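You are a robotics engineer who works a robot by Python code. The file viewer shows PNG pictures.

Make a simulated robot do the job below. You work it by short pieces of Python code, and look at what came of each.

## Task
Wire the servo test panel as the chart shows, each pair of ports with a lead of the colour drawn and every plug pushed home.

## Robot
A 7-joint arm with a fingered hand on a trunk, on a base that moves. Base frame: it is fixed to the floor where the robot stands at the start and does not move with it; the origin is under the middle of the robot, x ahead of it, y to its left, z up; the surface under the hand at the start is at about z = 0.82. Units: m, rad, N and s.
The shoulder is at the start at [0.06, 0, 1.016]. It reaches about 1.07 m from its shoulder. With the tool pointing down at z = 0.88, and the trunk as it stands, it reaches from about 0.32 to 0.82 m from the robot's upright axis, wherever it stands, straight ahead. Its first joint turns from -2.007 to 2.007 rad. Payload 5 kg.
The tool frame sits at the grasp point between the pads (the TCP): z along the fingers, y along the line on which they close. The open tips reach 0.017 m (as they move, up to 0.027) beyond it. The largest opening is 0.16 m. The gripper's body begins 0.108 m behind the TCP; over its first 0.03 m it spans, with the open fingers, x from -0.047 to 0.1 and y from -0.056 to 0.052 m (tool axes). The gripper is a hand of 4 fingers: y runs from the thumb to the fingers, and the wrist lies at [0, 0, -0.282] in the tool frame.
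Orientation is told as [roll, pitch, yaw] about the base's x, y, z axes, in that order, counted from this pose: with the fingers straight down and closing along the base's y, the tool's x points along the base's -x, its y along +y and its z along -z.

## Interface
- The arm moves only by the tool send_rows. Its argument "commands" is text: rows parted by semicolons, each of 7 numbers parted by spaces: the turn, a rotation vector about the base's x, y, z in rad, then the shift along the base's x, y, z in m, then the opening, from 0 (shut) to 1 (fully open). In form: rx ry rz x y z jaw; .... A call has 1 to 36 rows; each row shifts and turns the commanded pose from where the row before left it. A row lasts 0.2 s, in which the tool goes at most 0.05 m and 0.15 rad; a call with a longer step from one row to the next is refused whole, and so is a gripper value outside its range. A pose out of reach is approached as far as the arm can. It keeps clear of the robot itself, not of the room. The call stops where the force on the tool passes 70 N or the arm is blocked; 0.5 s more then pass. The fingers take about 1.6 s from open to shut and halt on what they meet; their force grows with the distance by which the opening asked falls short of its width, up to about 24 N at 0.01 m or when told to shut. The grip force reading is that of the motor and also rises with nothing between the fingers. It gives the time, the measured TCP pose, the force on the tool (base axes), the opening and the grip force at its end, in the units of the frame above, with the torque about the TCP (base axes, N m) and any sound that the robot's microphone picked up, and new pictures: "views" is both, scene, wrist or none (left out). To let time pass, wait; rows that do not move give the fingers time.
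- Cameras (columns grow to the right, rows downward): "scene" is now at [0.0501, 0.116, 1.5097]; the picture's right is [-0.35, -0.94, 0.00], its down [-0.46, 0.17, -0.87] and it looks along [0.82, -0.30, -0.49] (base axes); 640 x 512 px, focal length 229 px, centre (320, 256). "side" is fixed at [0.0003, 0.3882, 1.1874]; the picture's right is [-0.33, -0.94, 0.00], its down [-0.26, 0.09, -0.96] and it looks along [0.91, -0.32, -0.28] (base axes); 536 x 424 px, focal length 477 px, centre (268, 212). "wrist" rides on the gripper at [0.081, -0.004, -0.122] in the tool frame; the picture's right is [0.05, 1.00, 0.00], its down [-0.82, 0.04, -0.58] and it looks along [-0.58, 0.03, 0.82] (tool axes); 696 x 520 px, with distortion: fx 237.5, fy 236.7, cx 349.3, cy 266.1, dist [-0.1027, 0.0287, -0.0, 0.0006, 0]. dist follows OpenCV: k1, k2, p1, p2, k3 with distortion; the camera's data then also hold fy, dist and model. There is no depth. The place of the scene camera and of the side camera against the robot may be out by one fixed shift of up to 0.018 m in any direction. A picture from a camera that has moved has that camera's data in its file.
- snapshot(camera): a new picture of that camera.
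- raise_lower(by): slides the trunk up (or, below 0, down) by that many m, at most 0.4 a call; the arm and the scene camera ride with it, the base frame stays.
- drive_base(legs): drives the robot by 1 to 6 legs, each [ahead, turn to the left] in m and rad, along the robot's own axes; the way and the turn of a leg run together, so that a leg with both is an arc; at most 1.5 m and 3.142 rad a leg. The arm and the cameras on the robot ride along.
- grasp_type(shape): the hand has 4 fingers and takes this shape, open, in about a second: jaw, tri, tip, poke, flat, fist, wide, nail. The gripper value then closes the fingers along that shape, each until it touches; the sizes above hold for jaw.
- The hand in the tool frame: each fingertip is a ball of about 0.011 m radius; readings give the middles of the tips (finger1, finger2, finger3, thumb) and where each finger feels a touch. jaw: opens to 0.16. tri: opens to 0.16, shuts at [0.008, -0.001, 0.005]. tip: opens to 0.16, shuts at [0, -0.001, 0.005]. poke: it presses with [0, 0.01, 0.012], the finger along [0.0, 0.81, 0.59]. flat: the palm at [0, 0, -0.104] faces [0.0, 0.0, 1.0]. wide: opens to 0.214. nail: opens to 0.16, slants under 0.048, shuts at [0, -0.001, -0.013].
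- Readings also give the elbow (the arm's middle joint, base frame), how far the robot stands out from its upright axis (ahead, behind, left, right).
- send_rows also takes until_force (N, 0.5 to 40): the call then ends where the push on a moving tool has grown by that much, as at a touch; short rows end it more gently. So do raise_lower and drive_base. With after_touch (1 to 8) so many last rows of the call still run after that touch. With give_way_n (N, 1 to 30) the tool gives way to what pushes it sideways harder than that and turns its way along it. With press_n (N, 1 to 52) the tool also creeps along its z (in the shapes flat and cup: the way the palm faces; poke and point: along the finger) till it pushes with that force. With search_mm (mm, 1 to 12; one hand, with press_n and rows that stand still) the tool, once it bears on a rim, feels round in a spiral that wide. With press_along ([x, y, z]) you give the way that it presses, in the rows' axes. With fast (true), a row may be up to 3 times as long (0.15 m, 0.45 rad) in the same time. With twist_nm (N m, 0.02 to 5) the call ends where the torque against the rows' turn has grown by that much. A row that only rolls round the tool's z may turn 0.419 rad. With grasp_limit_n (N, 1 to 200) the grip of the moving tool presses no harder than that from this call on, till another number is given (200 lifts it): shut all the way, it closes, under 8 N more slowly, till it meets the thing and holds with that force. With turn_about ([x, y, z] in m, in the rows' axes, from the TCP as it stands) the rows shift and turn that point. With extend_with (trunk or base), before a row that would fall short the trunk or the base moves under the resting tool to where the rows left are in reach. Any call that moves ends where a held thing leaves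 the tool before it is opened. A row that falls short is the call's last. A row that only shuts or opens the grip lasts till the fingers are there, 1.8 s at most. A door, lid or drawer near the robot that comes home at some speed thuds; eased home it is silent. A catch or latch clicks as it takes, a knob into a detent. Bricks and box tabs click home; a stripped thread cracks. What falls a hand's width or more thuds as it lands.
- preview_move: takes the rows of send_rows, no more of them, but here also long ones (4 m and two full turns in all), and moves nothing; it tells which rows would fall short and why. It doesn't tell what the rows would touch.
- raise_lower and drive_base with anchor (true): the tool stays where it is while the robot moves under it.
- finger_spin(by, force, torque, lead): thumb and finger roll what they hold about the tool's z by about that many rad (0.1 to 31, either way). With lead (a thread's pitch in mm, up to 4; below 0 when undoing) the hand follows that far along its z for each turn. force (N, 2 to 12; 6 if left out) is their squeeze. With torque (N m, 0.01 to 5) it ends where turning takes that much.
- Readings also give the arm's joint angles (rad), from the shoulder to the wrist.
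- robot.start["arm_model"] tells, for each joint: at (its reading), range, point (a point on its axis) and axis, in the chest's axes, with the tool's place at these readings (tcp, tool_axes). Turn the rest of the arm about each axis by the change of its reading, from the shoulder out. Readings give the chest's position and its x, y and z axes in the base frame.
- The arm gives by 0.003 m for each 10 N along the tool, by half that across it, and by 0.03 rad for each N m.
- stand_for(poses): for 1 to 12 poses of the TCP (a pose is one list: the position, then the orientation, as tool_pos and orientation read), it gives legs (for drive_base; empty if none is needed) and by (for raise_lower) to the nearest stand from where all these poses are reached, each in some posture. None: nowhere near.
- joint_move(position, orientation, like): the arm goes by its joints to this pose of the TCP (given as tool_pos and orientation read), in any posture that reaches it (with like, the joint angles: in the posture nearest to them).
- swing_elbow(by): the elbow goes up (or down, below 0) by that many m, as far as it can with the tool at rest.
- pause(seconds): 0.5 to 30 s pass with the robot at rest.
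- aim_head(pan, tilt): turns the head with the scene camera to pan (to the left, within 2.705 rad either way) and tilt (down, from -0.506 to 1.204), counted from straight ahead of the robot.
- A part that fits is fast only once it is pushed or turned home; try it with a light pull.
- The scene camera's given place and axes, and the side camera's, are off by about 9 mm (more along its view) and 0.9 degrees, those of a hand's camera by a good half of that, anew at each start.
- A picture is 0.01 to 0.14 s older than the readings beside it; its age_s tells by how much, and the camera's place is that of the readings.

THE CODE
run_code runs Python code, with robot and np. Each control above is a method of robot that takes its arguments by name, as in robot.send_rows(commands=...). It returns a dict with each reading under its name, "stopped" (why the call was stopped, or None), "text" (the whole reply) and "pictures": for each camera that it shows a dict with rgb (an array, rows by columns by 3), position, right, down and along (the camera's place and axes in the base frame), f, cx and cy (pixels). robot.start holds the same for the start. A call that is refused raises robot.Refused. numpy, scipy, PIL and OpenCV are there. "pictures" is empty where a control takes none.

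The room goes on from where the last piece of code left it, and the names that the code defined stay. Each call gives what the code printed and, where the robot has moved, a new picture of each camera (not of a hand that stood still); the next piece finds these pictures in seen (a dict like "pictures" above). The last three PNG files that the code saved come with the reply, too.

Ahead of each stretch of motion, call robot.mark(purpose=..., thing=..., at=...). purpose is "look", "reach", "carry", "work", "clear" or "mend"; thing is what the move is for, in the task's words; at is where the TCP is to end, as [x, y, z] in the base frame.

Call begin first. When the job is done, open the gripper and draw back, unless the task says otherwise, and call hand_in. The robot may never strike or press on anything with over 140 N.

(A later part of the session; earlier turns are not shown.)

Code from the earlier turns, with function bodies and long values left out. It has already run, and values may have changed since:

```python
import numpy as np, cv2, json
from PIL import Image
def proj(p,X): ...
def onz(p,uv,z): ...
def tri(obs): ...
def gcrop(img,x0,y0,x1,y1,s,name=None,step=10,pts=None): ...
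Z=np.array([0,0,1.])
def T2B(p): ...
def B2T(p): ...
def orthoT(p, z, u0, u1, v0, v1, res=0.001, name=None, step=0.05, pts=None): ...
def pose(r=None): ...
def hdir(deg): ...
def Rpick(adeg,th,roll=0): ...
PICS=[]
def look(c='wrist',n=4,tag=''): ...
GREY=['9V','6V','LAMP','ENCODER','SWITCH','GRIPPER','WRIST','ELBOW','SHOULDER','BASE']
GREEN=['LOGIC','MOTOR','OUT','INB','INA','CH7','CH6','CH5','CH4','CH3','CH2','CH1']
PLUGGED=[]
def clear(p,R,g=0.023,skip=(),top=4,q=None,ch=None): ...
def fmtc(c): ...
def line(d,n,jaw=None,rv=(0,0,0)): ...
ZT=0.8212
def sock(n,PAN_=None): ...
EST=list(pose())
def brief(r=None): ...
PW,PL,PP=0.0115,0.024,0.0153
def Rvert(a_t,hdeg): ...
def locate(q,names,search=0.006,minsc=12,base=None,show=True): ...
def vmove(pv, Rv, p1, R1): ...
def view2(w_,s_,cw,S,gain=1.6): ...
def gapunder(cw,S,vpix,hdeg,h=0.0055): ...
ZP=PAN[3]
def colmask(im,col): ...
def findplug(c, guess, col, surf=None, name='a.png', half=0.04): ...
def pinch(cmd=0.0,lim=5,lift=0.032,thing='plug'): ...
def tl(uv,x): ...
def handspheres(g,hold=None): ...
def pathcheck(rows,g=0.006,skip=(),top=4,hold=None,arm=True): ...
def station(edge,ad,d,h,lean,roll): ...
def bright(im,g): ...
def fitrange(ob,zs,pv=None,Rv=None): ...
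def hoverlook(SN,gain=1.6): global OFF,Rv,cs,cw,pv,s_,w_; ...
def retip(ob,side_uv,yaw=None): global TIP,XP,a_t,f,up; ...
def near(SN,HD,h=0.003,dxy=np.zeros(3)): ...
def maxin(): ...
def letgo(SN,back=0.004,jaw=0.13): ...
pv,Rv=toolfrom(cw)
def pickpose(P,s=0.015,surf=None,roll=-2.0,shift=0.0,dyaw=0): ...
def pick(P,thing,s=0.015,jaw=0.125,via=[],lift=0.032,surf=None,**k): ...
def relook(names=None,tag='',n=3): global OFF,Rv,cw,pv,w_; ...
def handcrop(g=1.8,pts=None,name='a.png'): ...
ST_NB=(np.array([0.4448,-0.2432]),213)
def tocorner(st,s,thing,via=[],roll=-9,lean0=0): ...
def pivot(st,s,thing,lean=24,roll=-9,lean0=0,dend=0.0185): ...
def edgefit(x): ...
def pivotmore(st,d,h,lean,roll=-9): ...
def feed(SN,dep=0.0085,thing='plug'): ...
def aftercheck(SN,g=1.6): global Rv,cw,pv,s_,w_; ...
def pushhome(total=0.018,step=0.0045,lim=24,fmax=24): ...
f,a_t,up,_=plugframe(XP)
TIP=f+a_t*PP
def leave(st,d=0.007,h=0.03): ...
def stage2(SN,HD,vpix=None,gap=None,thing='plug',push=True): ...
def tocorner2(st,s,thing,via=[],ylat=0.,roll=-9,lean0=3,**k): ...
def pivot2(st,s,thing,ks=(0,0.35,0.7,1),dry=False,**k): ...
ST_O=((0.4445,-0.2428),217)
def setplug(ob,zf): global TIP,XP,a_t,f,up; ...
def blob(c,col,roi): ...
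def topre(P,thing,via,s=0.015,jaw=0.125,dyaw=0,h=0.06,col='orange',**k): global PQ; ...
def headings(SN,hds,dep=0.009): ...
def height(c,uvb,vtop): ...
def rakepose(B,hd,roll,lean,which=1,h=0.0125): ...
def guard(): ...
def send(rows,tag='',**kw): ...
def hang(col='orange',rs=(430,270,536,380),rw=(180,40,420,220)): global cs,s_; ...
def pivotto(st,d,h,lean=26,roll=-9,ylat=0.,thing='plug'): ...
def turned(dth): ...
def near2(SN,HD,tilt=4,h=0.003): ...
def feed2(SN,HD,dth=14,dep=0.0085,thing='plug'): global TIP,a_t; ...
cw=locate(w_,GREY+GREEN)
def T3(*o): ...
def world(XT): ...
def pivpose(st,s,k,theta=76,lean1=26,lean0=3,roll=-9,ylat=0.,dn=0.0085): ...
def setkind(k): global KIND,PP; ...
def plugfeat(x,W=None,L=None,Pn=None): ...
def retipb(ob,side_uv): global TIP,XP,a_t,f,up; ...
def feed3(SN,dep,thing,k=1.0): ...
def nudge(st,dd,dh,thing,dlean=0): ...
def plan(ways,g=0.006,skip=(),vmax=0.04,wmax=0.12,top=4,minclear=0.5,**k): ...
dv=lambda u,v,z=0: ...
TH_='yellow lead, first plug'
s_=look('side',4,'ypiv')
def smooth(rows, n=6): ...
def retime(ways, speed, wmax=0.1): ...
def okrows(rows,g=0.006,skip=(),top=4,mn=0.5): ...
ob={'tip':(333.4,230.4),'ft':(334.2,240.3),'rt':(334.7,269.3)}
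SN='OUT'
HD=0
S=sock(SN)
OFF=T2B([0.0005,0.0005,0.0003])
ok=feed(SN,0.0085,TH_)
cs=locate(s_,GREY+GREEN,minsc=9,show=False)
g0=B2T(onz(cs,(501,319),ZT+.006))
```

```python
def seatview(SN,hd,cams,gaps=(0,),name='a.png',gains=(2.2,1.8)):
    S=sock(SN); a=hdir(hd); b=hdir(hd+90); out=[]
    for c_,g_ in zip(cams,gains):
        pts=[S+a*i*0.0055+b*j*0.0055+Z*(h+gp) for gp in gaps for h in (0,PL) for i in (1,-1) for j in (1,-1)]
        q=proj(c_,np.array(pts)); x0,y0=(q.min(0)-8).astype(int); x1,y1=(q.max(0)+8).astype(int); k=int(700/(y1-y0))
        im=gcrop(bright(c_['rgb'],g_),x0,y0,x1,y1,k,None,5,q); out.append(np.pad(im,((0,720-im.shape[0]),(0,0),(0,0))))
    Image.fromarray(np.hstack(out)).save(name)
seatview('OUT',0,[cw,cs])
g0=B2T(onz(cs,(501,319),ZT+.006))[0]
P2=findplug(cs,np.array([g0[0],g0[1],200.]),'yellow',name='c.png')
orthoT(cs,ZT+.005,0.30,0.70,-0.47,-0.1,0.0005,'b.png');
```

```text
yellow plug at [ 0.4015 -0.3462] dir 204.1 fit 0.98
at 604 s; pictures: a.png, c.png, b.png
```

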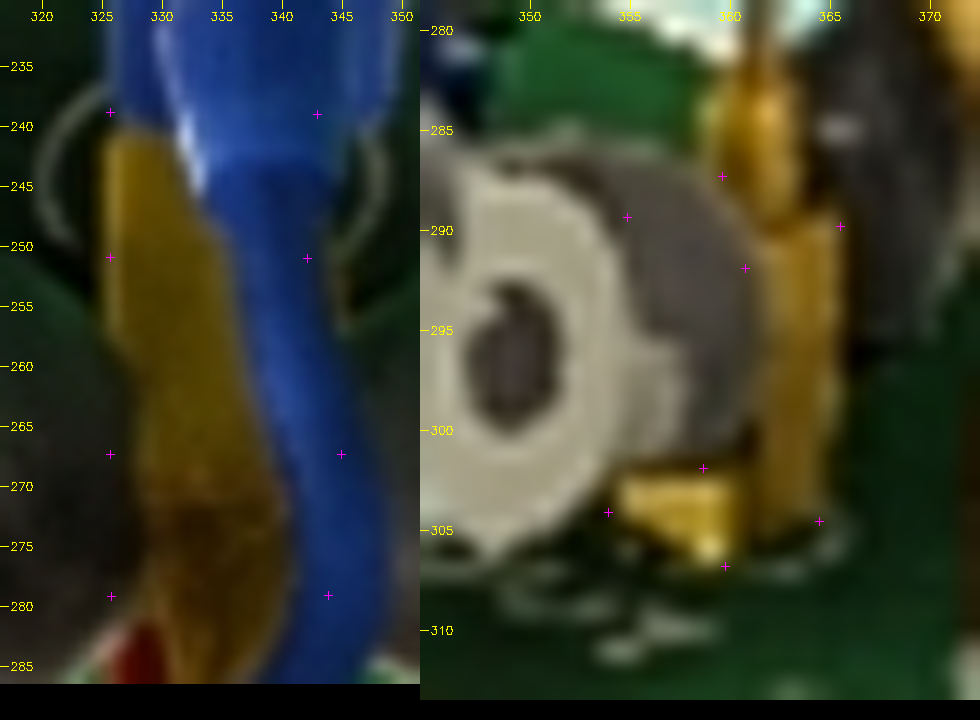

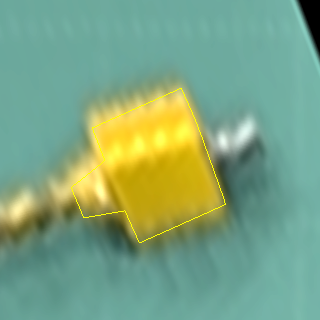

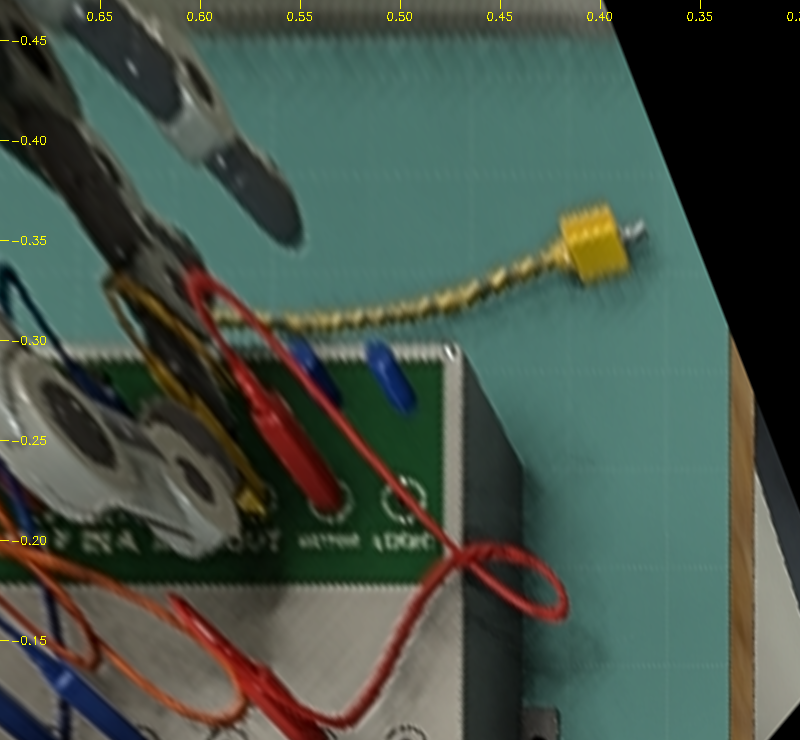

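```python
letgo(SN,jaw=0.125)
p_,R_=EST[0].copy(),EST[1].copy()
via=[(p_+dv(-0.002,0,0.035),R_),(p_+dv(-0.006,-0.006,0.085),Rpick(-4,-6,-2)),(T2B([0.495,-0.215,0.995]),Rpick(-35,0,0)),(T2B([0.44,-0.29,0.965]),Rpick(-100,0,-1))]
TH_='yellow lead, second plug'
P2b=topre(P2,TH_,via,s=0.017,jaw=0.125,h=0.06,col='yellow')
```

```text
at grip: spare/table 6.3; spare/panel 37.0; thumb/wall 39.4
clearance: fingertip/plug OUT -0.1@0; nail/plug OUT 3.6@0; finger/plug OUT 5.5@0; thumbtip/plug OUT 5.7@0 | rows 27 q [-0.01  1.02 -0.83  0.96  0.14  1.7   1.51]
t 611.1 T [ 0.4149 -0.3365  0.8809] F [-0.1  0.3  0.6] M [-0.03, -0.01, 0.01] gap 0.0208 grip 0.1 | stop: 
no rings
OFF [ 0.1  0.9 -0.5]
yellow plug at [ 0.402 -0.347] dir 191.4 fit 0.98
at 611 s; pictures: scene, wrist, side, a.png
```

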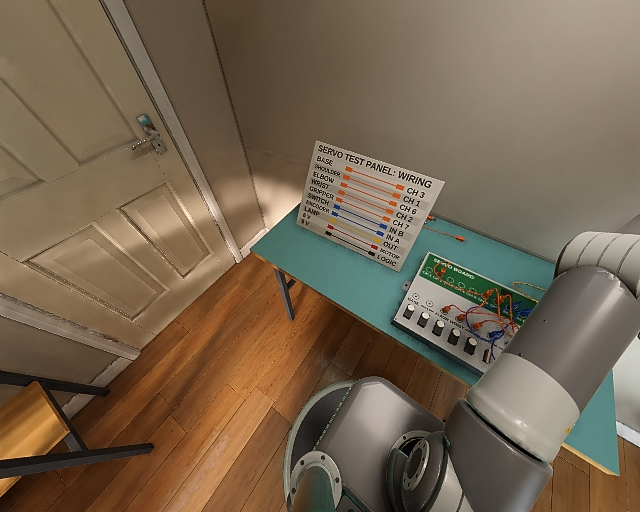

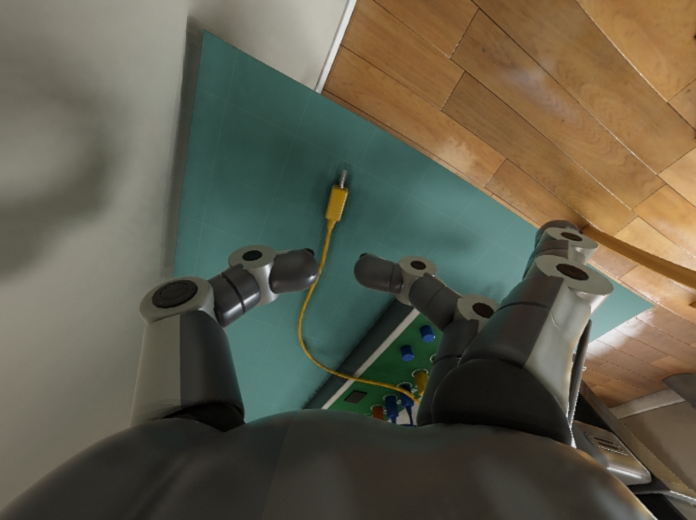

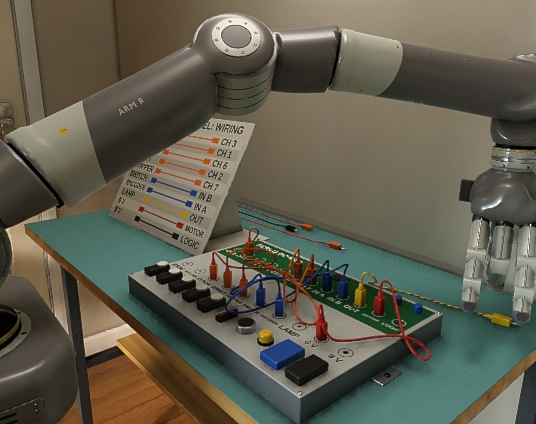

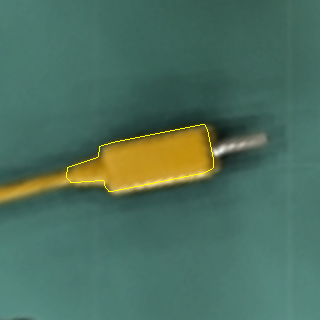

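```python
ok=pick(P2b,TH_,s=0.0165,jaw=0.125,lift=0.045); print(ok)
relook(tag='y2pick'); handcrop()
```

```text
at grip: spare/table 6.3; spare/panel 15.8; thumb/wall 32.6
clearance: spare/table 12.3@4; spare/panel 17.2@4; thumb/wall 33.5@2; spare/caps 36.1@4 | rows 5 q [-0.    1.11 -0.87  0.95  0.25  1.65  1.72]
t 613.9 T [ 0.4056 -0.3439  0.82  ] F [0.7 0.2 1.1] M [-0.02, 0.02, 0.01] gap 0.0208 grip 0.1 | stop: stopped in row 5: the force on the tool changed by as much as was aske
   touch [None, None, None, [-0.0004, -0.0229, -0.0009]]
over surface -1.2
t 617.0 T [ 0.4042 -0.3431  0.8625] F [-0.2 -1.2  0.7] M [-0.03, 0.0, -0.01] gap 0.0082 grip 5.0 | stop: 
   touch [None, [-0.0005, 0.0046, -0.0115], None, [-0.0006, -0.0073, -0.0131]]
True
no rings
OFF [-0.5  0.8 -0.4]
at 617 s; pictures: scene, wrist, side, a.png
```

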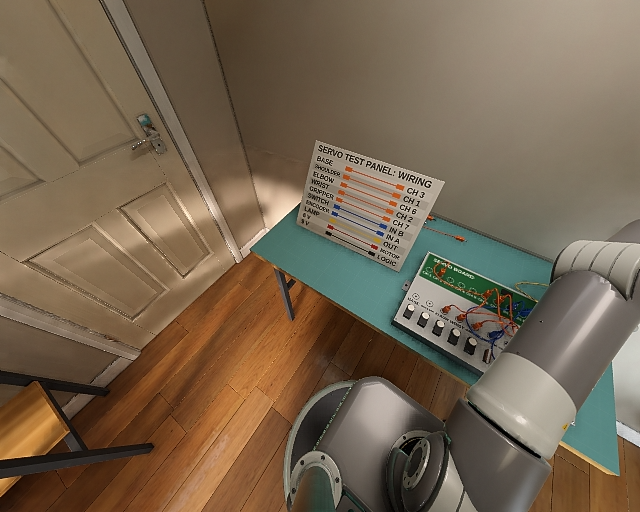

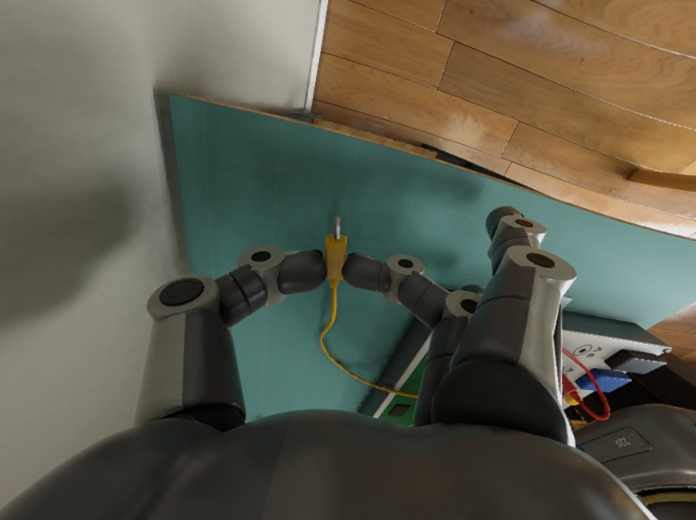

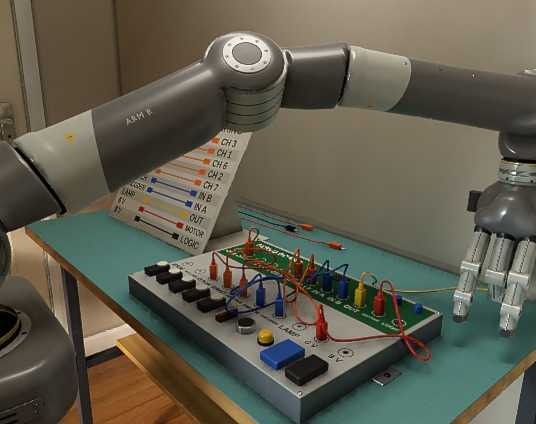

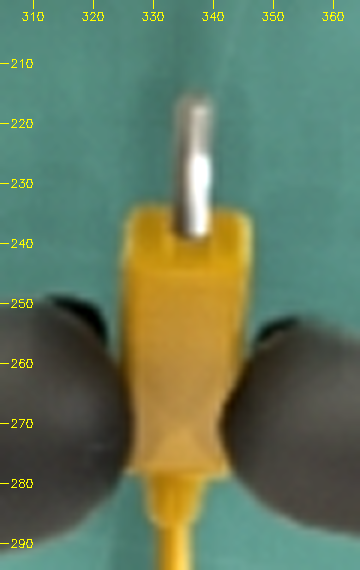

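```python
wd=[p for p in PICS if p['tag']=='dangle' and p['cam']=='wrist'][-1]; cwd=locate(wd,GREY+GREEN,show=False)
X,e=tri([(cwd,(140,121)),(cs,(428,357))]); print(B2T(X),e); RL=[B2T(X)]
X,e=tri([(cwd,(113,97)),(cs,(404,336))]); print(B2T(X),e); RL.append(B2T(X))
nm,C,rr_=handspheres(0.006)
for st in (ST_NB,ST_O,((0.4445,-0.2428),223)):
    for k_ in (0,0.5,1):
        p_,R_=pivpose(st,0.017,k_,theta=81); Xs=B2T(C@R_.T+p_)
        print(st[1],k_,[round(float((np.linalg.norm(Xs-q_,axis=1)-rr_).min()*1e3),1) for q_ in RL],fmtc(clear(p_,R_,0.006,top=3)))
```

```text
[ 0.4065 -0.1513  0.8408] [array([-0.7, -0.6]), array([0.8, 0.1])]
[ 0.4381 -0.1423  0.8599] [array([-0.8, -0.7]), array([0.7, 0.1])]
213 0 [3.0, 22.0] nail/panel 6.5; thumbtip/panel 8.1; fingertip/panel 10.8
213 0.5 [-1.2, 21.0] thumbtip/panel 8.0; fingertip/panel 9.7; nail/panel 10.3
213 1 [-3.0, 15.3] spare/table 6.7; fingertip/panel 7.2; thumbtip/panel 7.2
217 0 [5.9, 28.5] nail/panel 6.1; thumbtip/panel 7.7; fingertip/panel 11.3
217 0.5 [5.3, 26.4] thumbtip/panel 7.6; nail/panel 10.0; fingertip/panel 10.2
217 1 [3.0, 19.5] spare/table 6.7; thumbtip/panel 6.8; fingertip/panel 7.7
223 0 [13.5, 37.7] nail/panel 6.0; thumbtip/panel 7.7; fingertip/panel 11.5
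223 0.5 [14.0, 34.5] thumbtip/panel 7.6; nail/panel 9.9; fingertip/panel 10.2
223 1 [10.9, 25.5] spare/table 6.7; thumbtip/panel 6.7; fingertip/panel 7.8
at 617 s; pictures: none, as the robot has not moved
```

```python
ST_N3=((0.4445,-0.2430),223)
ok=tocorner2(ST_N3,0.017,TH_,via=[(T2B([0.412,-0.305,0.885]),Rpick(210,1,-2),0.)]); print(ok)
handcrop(pts=proj(cw,[T2B([0.4448,-0.2438,ZP])]))
```

```text
clearance: nail/panel 9.2@8; thumbtip/panel 14.5@8; fingertip/panel 17.8@8; thumb/panel 18.0@8 | rows 9 q [-0.19  0.77 -0.83  1.49  0.17  1.29  1.26]
t 619.1 T [ 0.4327 -0.2499  0.8623] F [ 0.3 -0.8  0.7] M [0.01, -0.01, 0.02] gap 0.0082 grip 5.4 | stop: 
   touch [None, [0.0002, 0.0055, -0.0117], None, [0.0002, -0.0069, -0.0128]]
OFF [-0.4  1.2 -0.2]
True
at 619 s; pictures: scene, wrist, side, a.png
```

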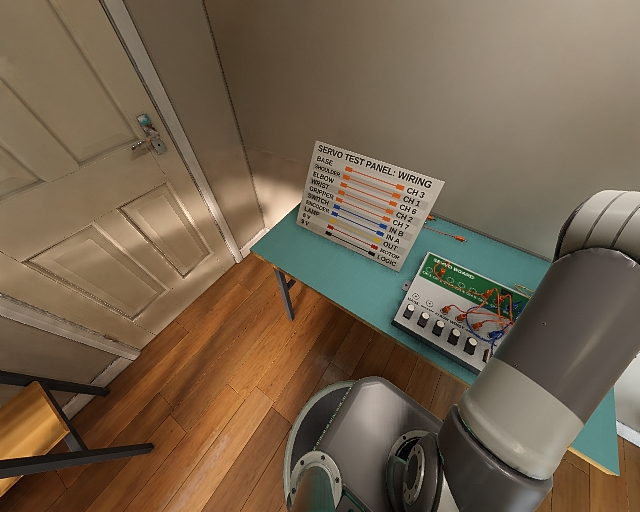

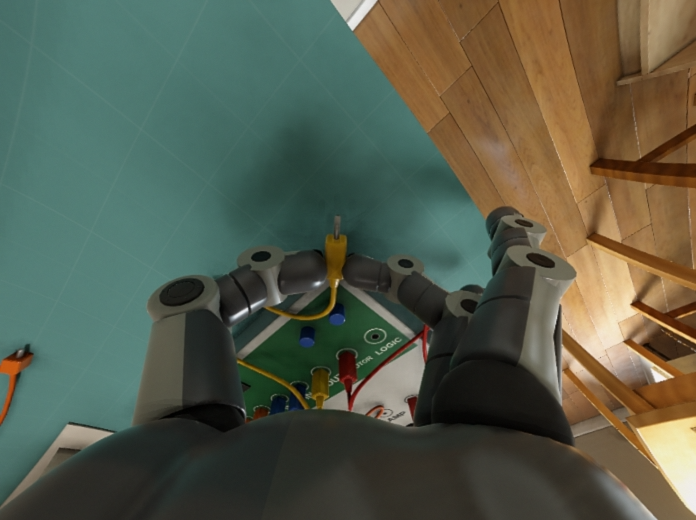

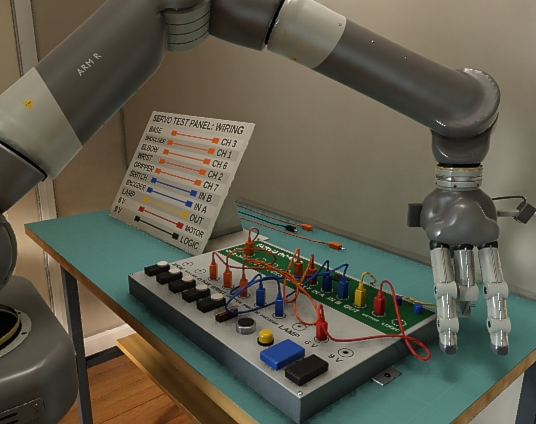

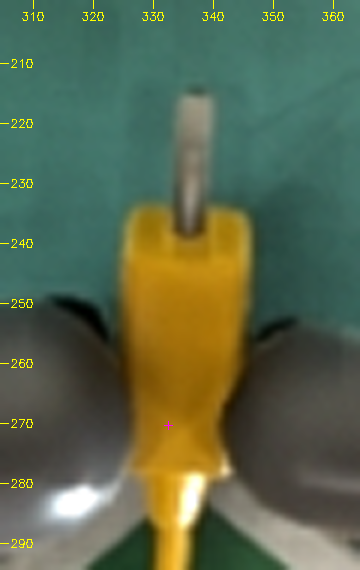

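```python
ok=pivot2(ST_N3,0.017,TH_,theta=82); print(ok)
handcrop(g=2.2,pts=proj(cw,[T2B([0.4448,-0.2438,ZP])]))
```

```text
clearance: nail/panel 5.9@2; thumbtip/panel 6.4@10; spare/table 6.5@10 | rows 11 q [-0.5   0.75 -0.97  1.84  0.34  0.61  1.54]
t 621.6 T [ 0.4303 -0.2533  0.8373] F [-0.4 -2.   0.2] M [0.04, 0.02, -0.02] gap 0.0054 grip 4.9 | stop: 
   touch [None, [-0.0012, 0.0039, -0.0064], None, [0.0002, -0.0078, -0.0117]]
OFF [-0.7  0.2 -0.4]
visual - wanted [ 0.9  0.7 -0.1]
True
at 622 s; pictures: scene, wrist, side, a.png
```

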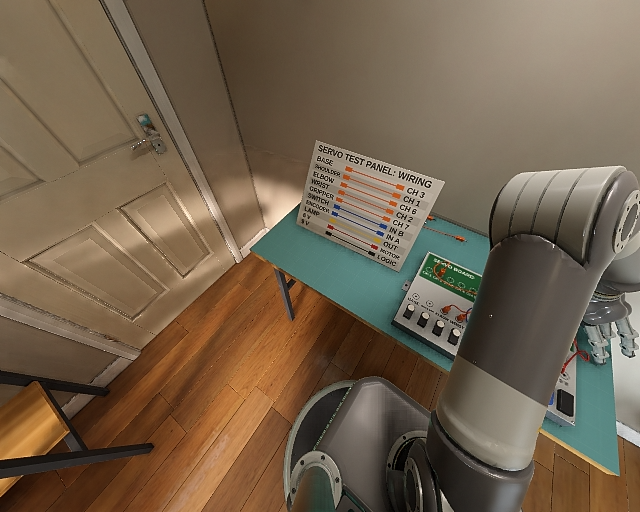

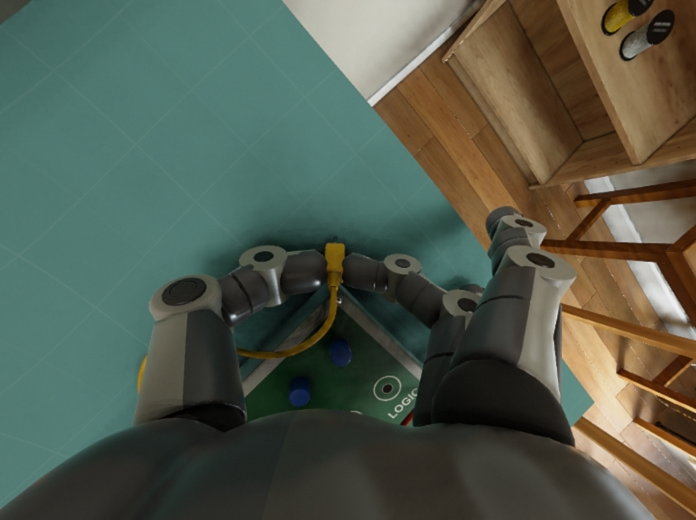

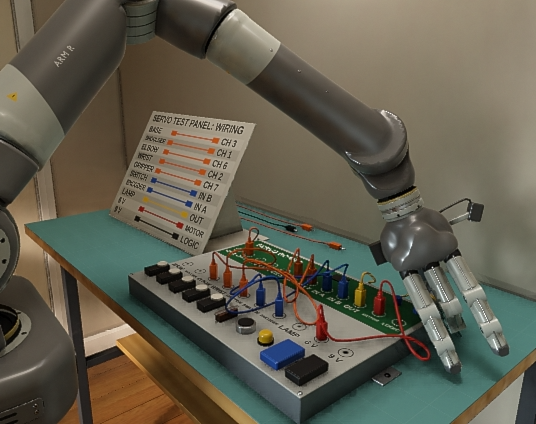

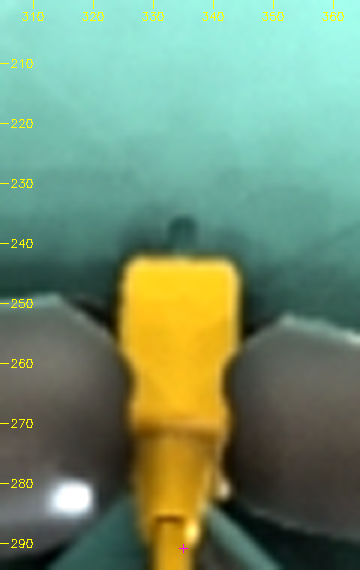

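```python
ob={'tip':(334.8,235.7),'ft':(334.6,242.3),'rt':(333.8,269.6)}
fitrange(ob,[0.002,0.004,0.006,0.008],pv,Rv); setplug(ob,0.0055)
headings('LAMP',[-66,-60,-54,-48,-42,-36,36,42,48,54])
wh=[p for p in PICS if p['tag']=='ctx' and p['cam']=='wrist'][-1]
sc=[p for p in PICS if p['tag']=='ctx' and p['cam']=='scene'][-1]
who=[p for p in PICS if p['tag']=='hovOUT' and p['cam']=='wrist'][0]; cwo=locate(who,GREY+GREEN,show=False)
cwo['rgb']=bright(cwo['rgb'],1.4)
orthoT(cwo,ZP,0.43,0.70,-0.25,0.06,0.0004,'b.png',pts=[B2T(sock(n)) for n in GREY+GREEN]);
s_=look('side',4,'y2'); cs=locate(s_,GREY+GREEN,minsc=9,show=False); gcrop(bright(s_['rgb'],1.3),210,245,410,385,6,'c.png',10);
```

```text
zf 2 theta 83.0 yaw -2.1 s 15.4 up -2.6 res 0.66 tip over table 4.7
zf 4 theta 82.4 yaw -2.1 s 17.3 up -1.0 res 0.71 tip over table 2.5
zf 6 theta 81.8 yaw -2.1 s 19.1 up 0.5 res 0.76 tip over table 0.3
zf 8 theta 81.2 yaw -2.1 s 20.9 up 2.1 res 0.80 tip over table -1.9
TIP [ 4.6 -2.6 20.6] axis [ 0.14 -0.04  0.99]
-66 thumb/plug ENCODER -6.0; finger/plug 6V -2.4; spare/panel -2.0; thumbtip/plug ENCODER 8.0 || open thumb/plug ENCODER -5.5; finger/plug 6V -2.2 || home thumb/plug ENCODER -3.2; finger/plug 6V -1.2
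-60 spare/panel -2.0; thumb/plug ENCODER -1.9; finger/plug 6V 1.5; thumbtip/plug ENCODER 9.0 || open thumb/plug ENCODER -1.4; finger/plug 6V 1.6 || home thumb/plug ENCODER 0.1; finger/plug 6V 1.9
-54 spare/panel -2.0; thumb/plug ENCODER 1.8; finger/plug 6V 5.2; thumb/parts 7.1 || open thumb/plug ENCODER 2.6; thumb/parts 5.2 || home thumb/plug ENCODER 3.5; finger/plug 6V 5.1
-48 spare/panel -2.0; thumb/parts 4.9; thumb/plug ENCODER 5.4; finger/plug 6V 8.5 || open spare/plug MOTOR 0.7; thumb/parts 3.0 || home thumb/plug ENCODER 6.9; spare/plug MOTOR 7.3
-42 spare/panel -2.0; spare/plug MOTOR 2.9; thumb/parts 3.2; thumb/plug ENCODER 9.0 || open spare/plug MOTOR -10.4; thumb/parts 1.6 || home spare/plug MOTOR 1.6; spare/panel 8.5
-36 spare/panel -2.0; thumb/parts 2.0; spare/plug MOTOR 2.1; spare/plug OUT 7.8 || open spare/plug MOTOR -17.3; thumb/parts 0.9 || home spare/plug MOTOR 2.0; spare/plug OUT 8.0
36 spare/panel -2.0; spare/plug INB 0.5; thumb/parts 1.6; spare/plug INA 7.9 || open spare/plug INA -13.1; thumb/parts 0.8 || home spare/plug INB 1.7; spare/plug INA 7.3
42 spare/panel -2.0; thumb/parts 2.6; spare/plug INA 3.7; finger/plug ENCODER 9.4 || open spare/plug INA -11.0; thumb/parts 1.2 || home spare/plug INA 3.8; spare/panel 8.5
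48 spare/panel -2.0; thumb/parts 4.1; spare/plug INA 5.7; finger/plug ENCODER 6.1 || open spare/plug CH7 -4.7; spare/plug INA 1.2 || home spare/plug INA 6.5; thumb/plug 6V 6.9
54 spare/panel -2.0; spare/plug SWITCH 0.9; finger/plug ENCODER 2.3; thumb/plug 6V 3.3 || open spare/plug CH7 -3.5; finger/plug ENCODER 2.9 || home thumb/plug 6V 3.5; finger/plug ENCODER 5.2
at 622 s; pictures: b.png, c.png
```

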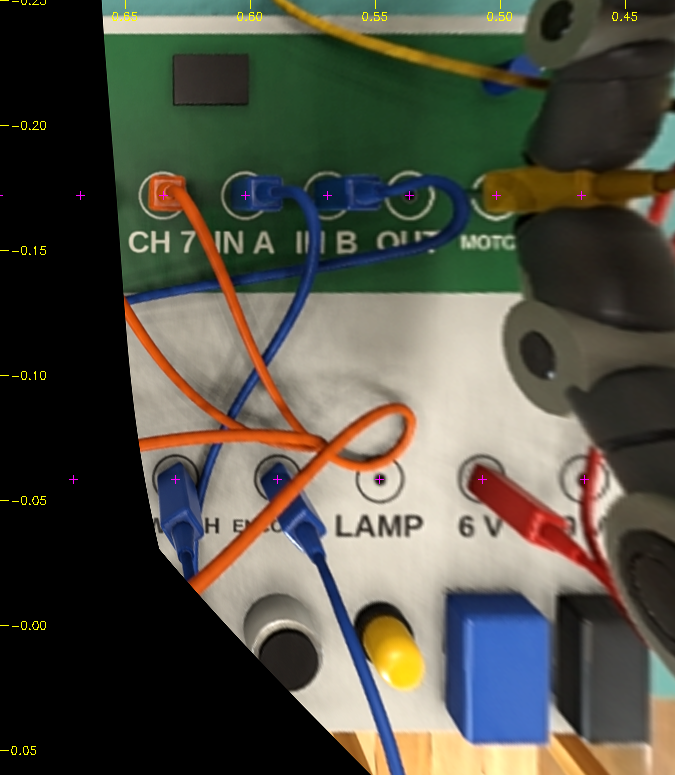

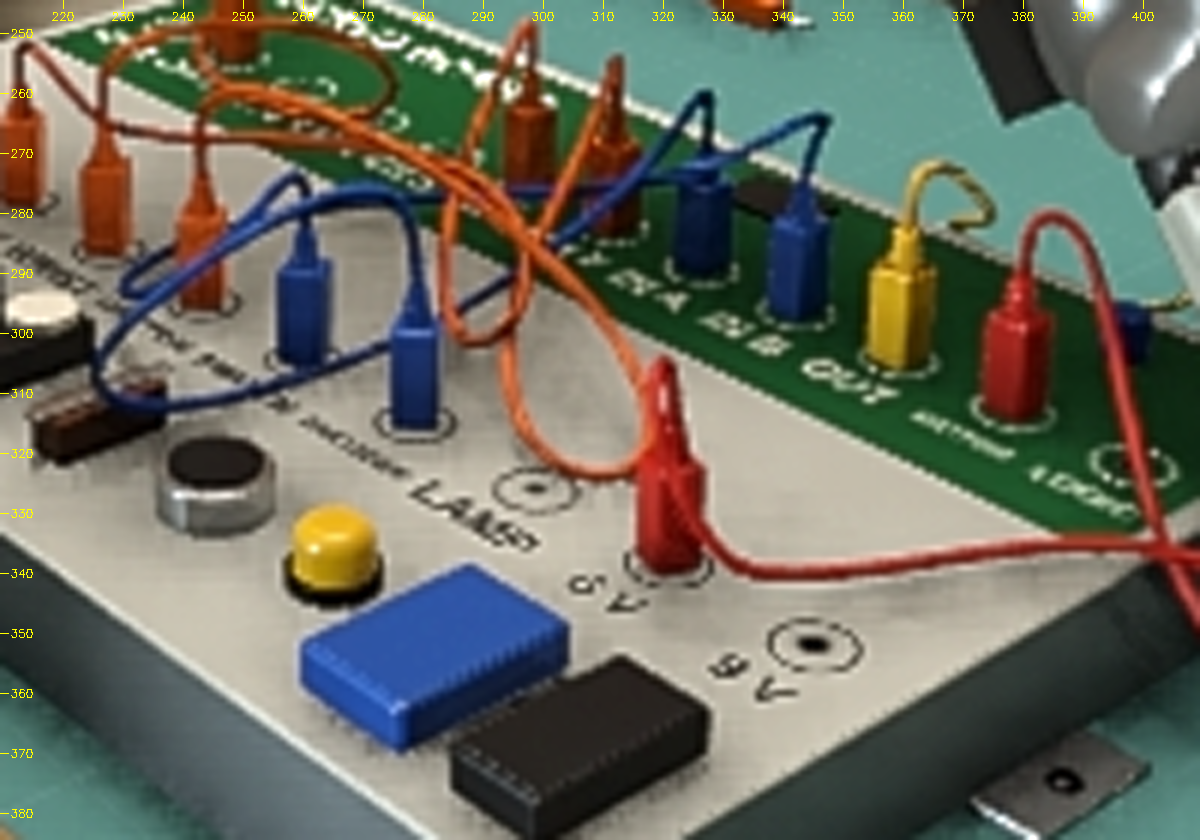

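```python
SN='LAMP'; HD=-51; S=sock(SN); Ri=Rvert(a_t,HD); ph=S+Z*0.04-Ri@TIP+OFF
ways=leave(ST_N3)+[(T2B([0.44,-0.265,0.94]),Rpick(245,6,-3),0.),(T2B([0.50,-0.225,1.0]),Rpick(275,0,-2),0.),(T2B([0.54,-0.12,1.0]),Rpick(300,-4,-2),0.),(ph+Z*0.04+dv(-0.004,0.002),Ri,0.),(ph,Ri,0.)]
rows=plan(ways,vmax=0.028,wmax=0.1)
if rows is not None:
    robot.mark(purpose='carry',thing=TH_+' to LAMP',at=list(ph)); send(rows); brief(); hoverlook(SN)
```

```text
clearance: thumbtip/panel 11.5@0; fingertip/panel 12.3@0; spare/table 13.1@0; thumb/panel 14.9@0 | rows 22 q [-0.36  0.11 -0.63  2.13 -0.4   1.14  0.31]
t 626.3 T [ 0.5444 -0.0598  0.9187] F [-0.3 -0.3  0.4] M [-0.01, 0.02, -0.01] gap 0.004 grip 5.5 | stop: 
   touch [None, [0.0009, 0.005, -0.0087], None, [-0.0006, -0.0065, -0.0113]]
located wrist ['LAMP', 'GRIPPER', 'WRIST', 'LOGIC', 'MOTOR', 'OUT', 'INB'] shift [ 0.  -2.2  0.9] rot [-1.2 -1.3  0.6] rms 0.13
tip rel socket [-0.5 -2.7 41.7] tilt [0.1 0.4]
at 626 s; pictures: scene, wrist, side, a.png
```

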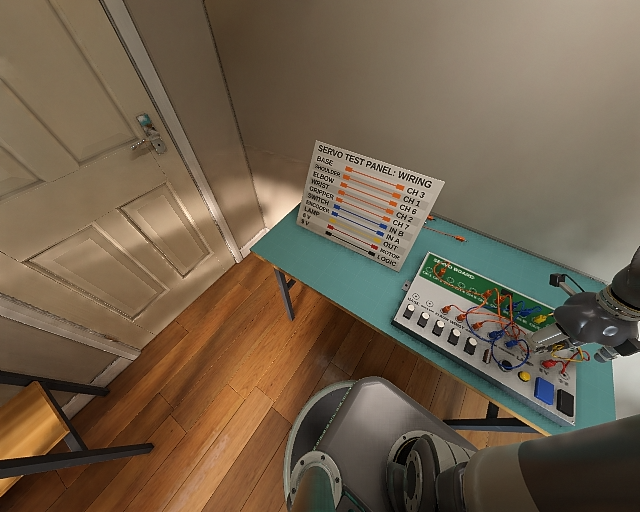

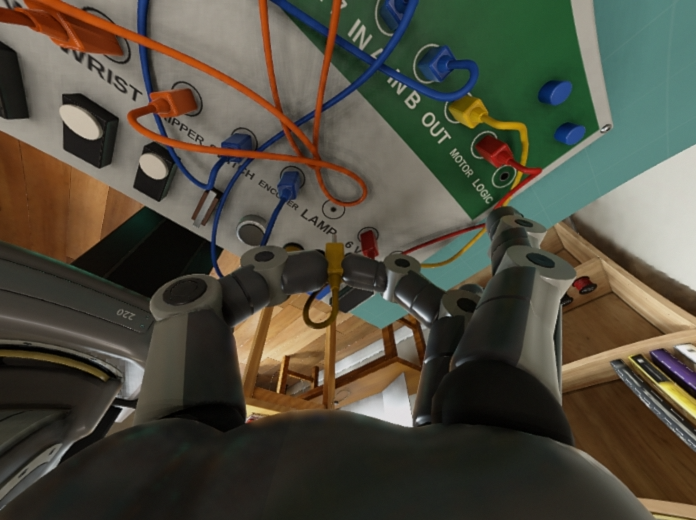

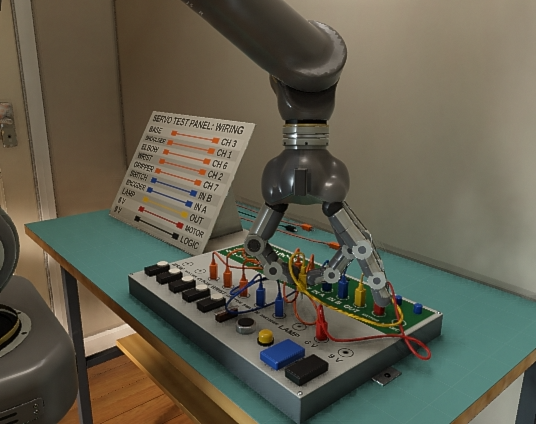

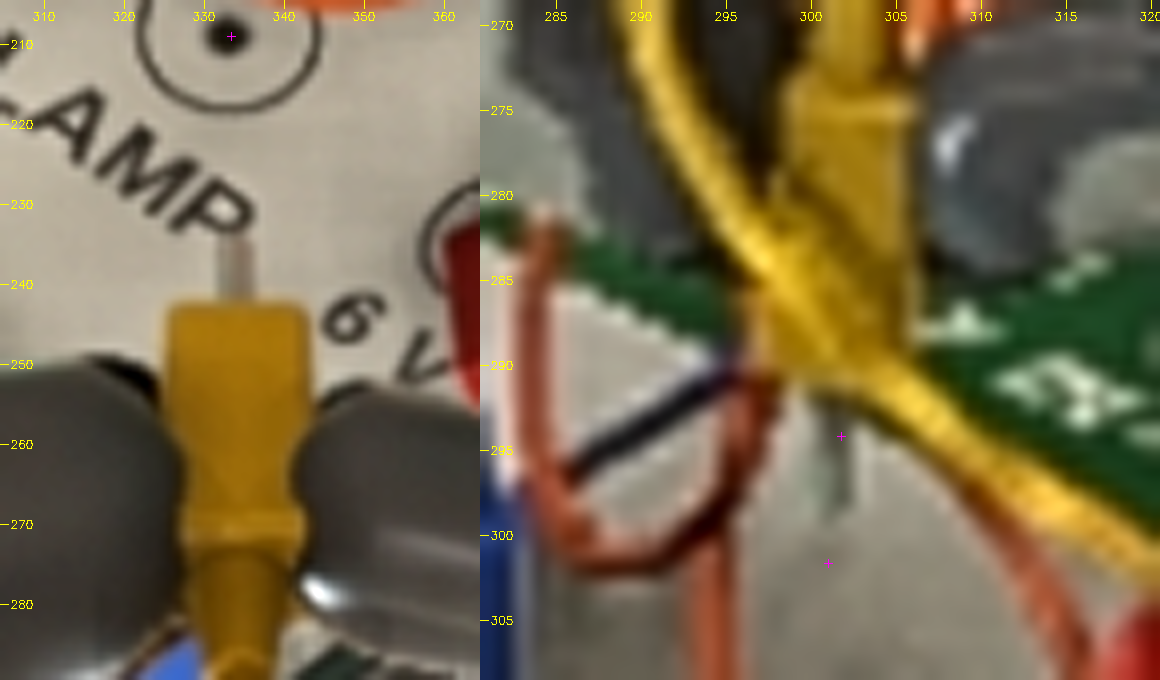

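```python
ob={'tip':(333.8,233.6),'ft':(334.3,242.3),'rt':(334.9,268.8)}
retip(ob,(301.3,299.3)); print(a_t,TIP)
Q=[]
for a_,b_ in (((366,187),(318,316)),((348,203),(309,323)),((325,191),(295,312)),((350,174),(310,299))):
    X,e=tri([(cw,a_),(cs,b_)]); print((B2T(X-S)*1e3).round(1),np.round(e,1).ravel()); Q.append(X)
nm,C,rr_=handspheres(0.006); Ri=Rvert(a_t,HD); Xs=C@Ri.T+S-Z*0.008-Ri@TIP
for q_ in Q:
    d_=np.linalg.norm(Xs-q_,axis=1)-rr_; print(nm[d_.argmin()],round(d_.min()*1e3,1))
headings(SN,[HD],0.0045); headings(SN,[HD],0.008)
gcrop(bright(s_['rgb'],1.3),250,220,440,385,6,'c.png',10);
```

```text
tip in tool [ 5.6 -3.1 22.9] [array([ 0.5, -0. ]), array([-0.2, -0. ])]
front [ 2.  -2.3  7.9] theta 80.0 yaw -4.0 tip [ 4.7 -3.3 22.9] pinch s 20.9 up 1.7 sd [0.2 0.1 0.1 0.6 0.4] res [ 0.1 -0.1 -0.1  0.2  0.  -0.1 -0.  -0.8]
[ 0.174  -0.0701  0.9822] [ 0.0056 -0.0031  0.0229]
[ -4.3 -33.2   5.7] [-0.5  0.   0.2 -0. ]
[ -5.  -13.5   2.3] [ 0.8 -0.  -0.5 -0. ]
[ 18.4 -11.3   9.9] [-1.2  0.1  0.6  0.1]
[ 16.2 -37.2  22.5] [-0.3  0.   0.1  0. ]
finger 23.2
nail 14.6
nail 14.8
fingertip 28.3
-51 thumb/plug ENCODER 3.2; spare/panel 7.2; finger/plug 6V 8.7; thumbtip/plug ENCODER 10.0 || open thumb/plug ENCODER 3.9; spare/plug MOTOR 7.9 || home thumb/plug ENCODER 5.2; finger/plug 6V 6.8
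-51 thumb/plug ENCODER 3.1; spare/panel 3.7; thumb/parts 7.4; finger/plug 6V 8.1 || open thumb/plug ENCODER 3.9; thumb/parts 5.5 || home thumb/plug ENCODER 5.2; finger/plug 6V 6.8
at 626 s; pictures: c.png
```

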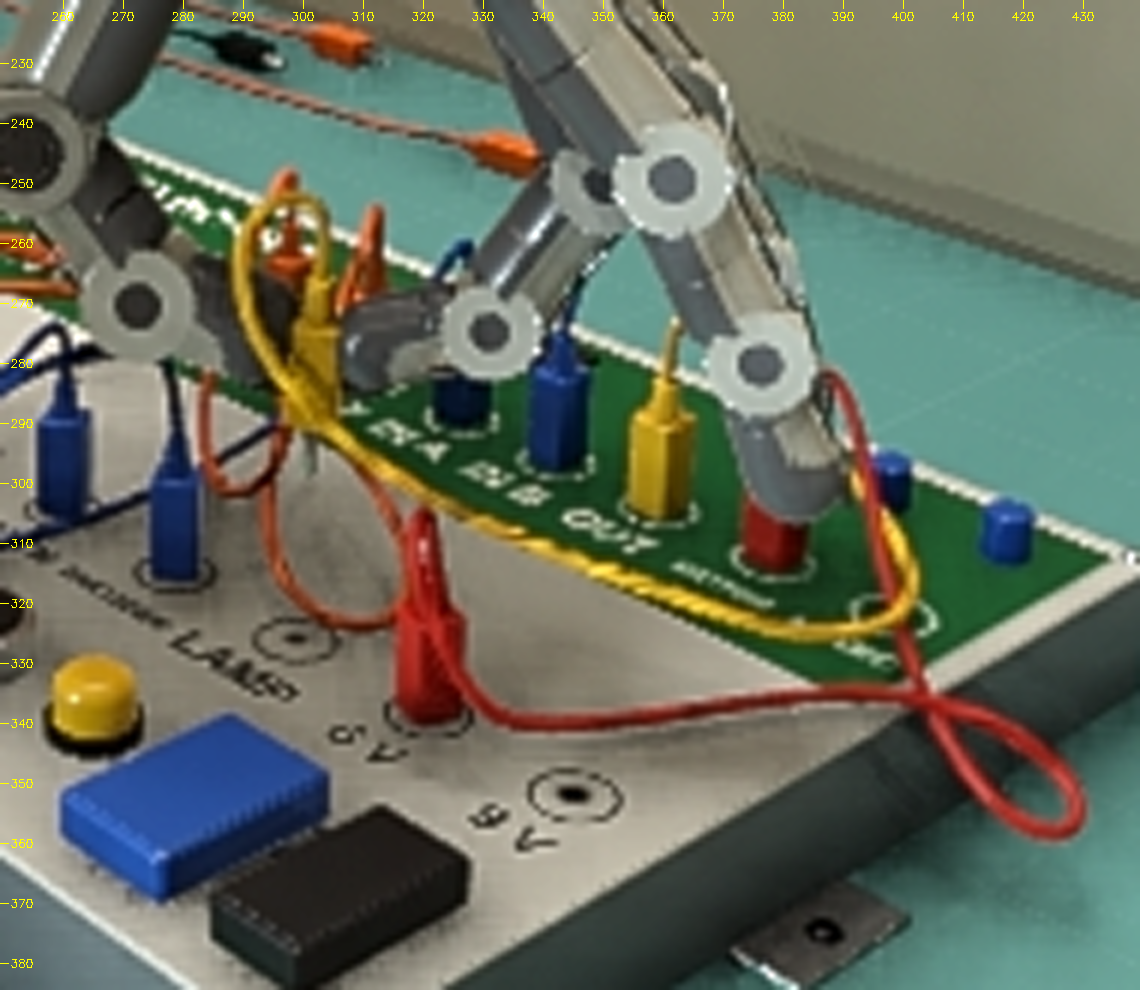

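```python
HD=-50
near(SN,HD,h=0.003); hoverlook(SN)
```

```text
t 628.2 T [ 0.5461 -0.0563  0.8811] F [ 0.4 -0.1  0.3] M [0.05, -0.02, 0.03] gap 0.004 grip 5.3 | stop: 
   touch [None, [-0.0002, 0.0052, -0.0089], None, [0.0005, -0.0067, -0.0109]]
located wrist ['GRIPPER', 'LOGIC', 'MOTOR', 'OUT', 'INB'] shift [ 0.1 -3.1  0.5] rot [1.3 1.9 0.9] rms 0.08
tip rel socket [0.7 1.2 1.3] tilt [ 0.  -0.3]
at 628 s; pictures: scene, wrist, side, a.png
```

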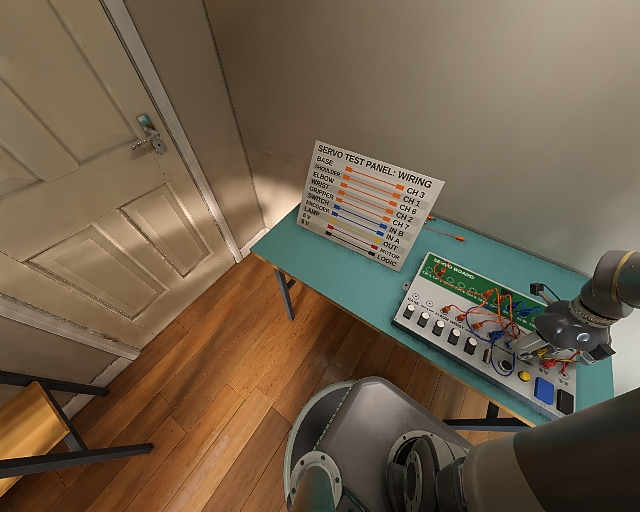

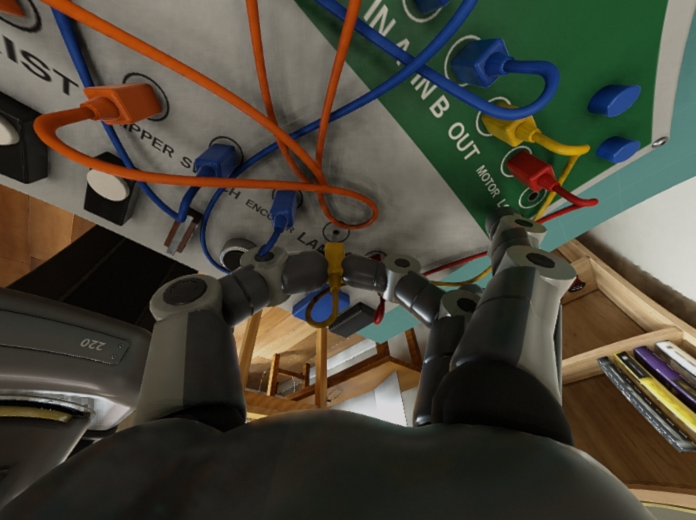

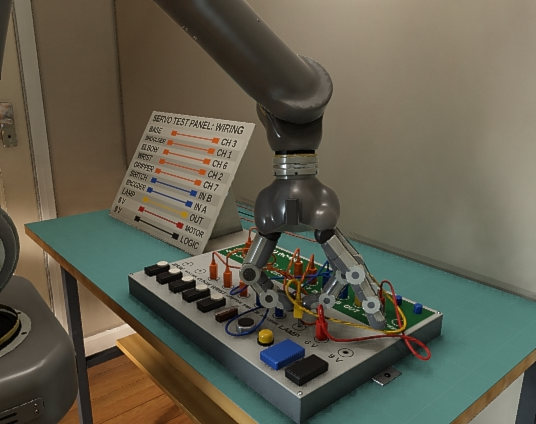

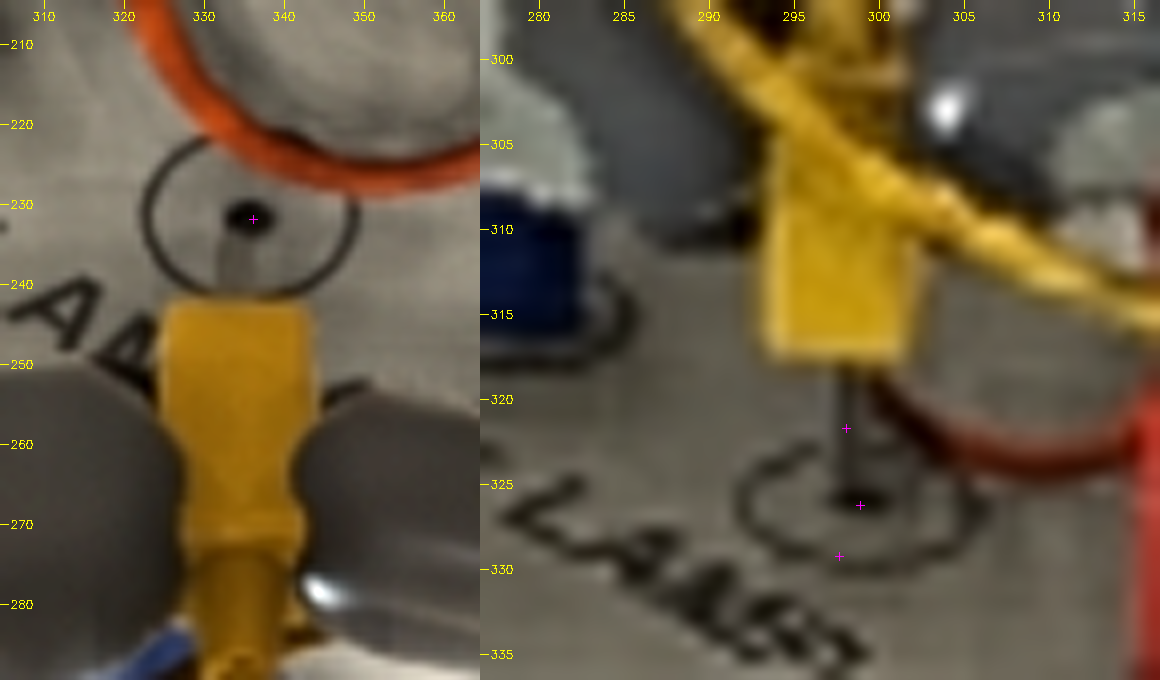

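```python
ok=feed3(SN,0.008,TH_,k=0.8); print(ok); aftercheck(SN)
```

```text
t 629.8 T [ 0.5446 -0.0563  0.8772] F [-0.3 -0.8  1.4] M [-0.01, -0.04, -0.01] gap 0.0031 grip 7.9 | stop: 
   touch [None, [0.0004, 0.0049, -0.0063], None, [0.0007, -0.0073, -0.0085]]
t 630.5 T [ 0.5453 -0.0561  0.8737] F [0.2 0.9 3.9] M [0.03, -0.01, 0.01] gap 0.0032 grip 8.2 | stop: 
   touch [None, [-0.0002, 0.0058, -0.0055], None, [0.0, -0.0077, -0.006]]
True
tip rel socket [ 0.1  0.4 -5.6]
at 631 s; pictures: scene, wrist, side, a.png
```

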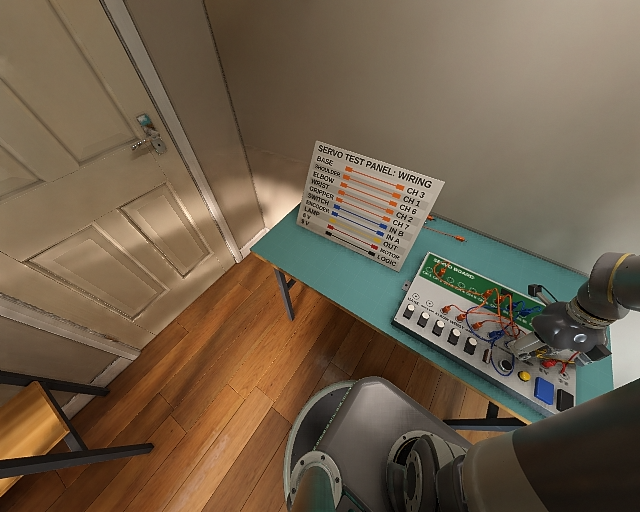

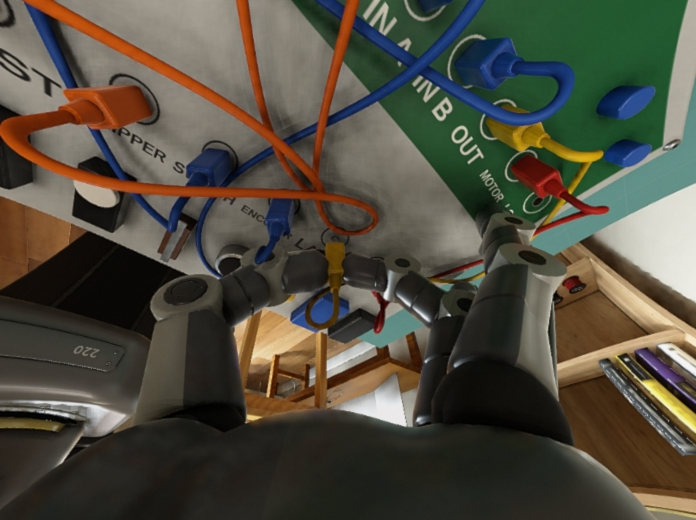

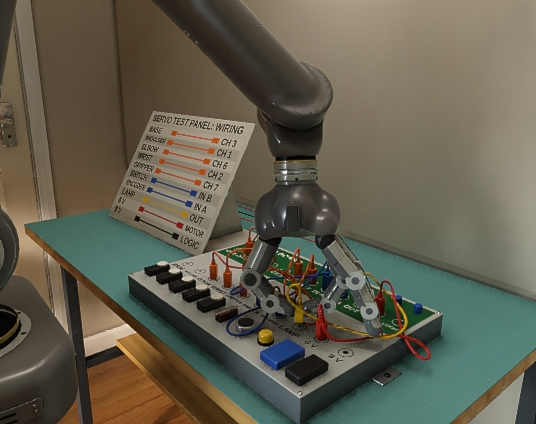

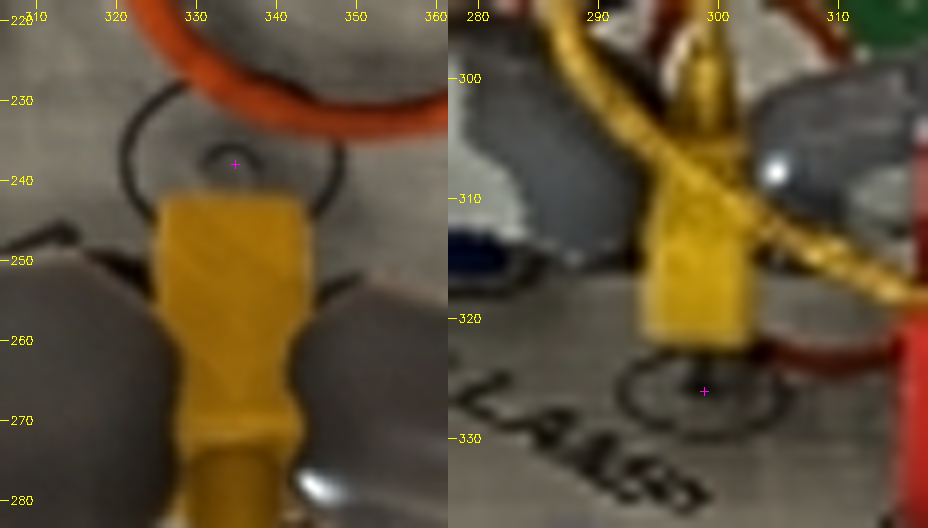

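```python
g1=gapunder(cw,S,241.6,HD); print('gap',g1)
z0=pose()[0][2]
send(line(-Z*0.0025,2,0.0),until_force=5); brief(); aftercheck(SN)
print('gap',gapunder(cw,S,241.6,HD))
```

```text
gap 10.826752931270196
t 631.4 T [ 0.5452 -0.0571  0.8706] F [-0.4  0.4  5.8] M [0.04, -0.02, 0.0] gap 0.0038 grip 7.6 | stop: 
   touch [None, [0.001, 0.0052, -0.0064], None, [0.001, -0.0071, -0.0051]]
tip rel socket [ 0.3  0.1 -8.8]
gap 7.087771302011722
at 631 s; pictures: scene, wrist, side, a.png
```

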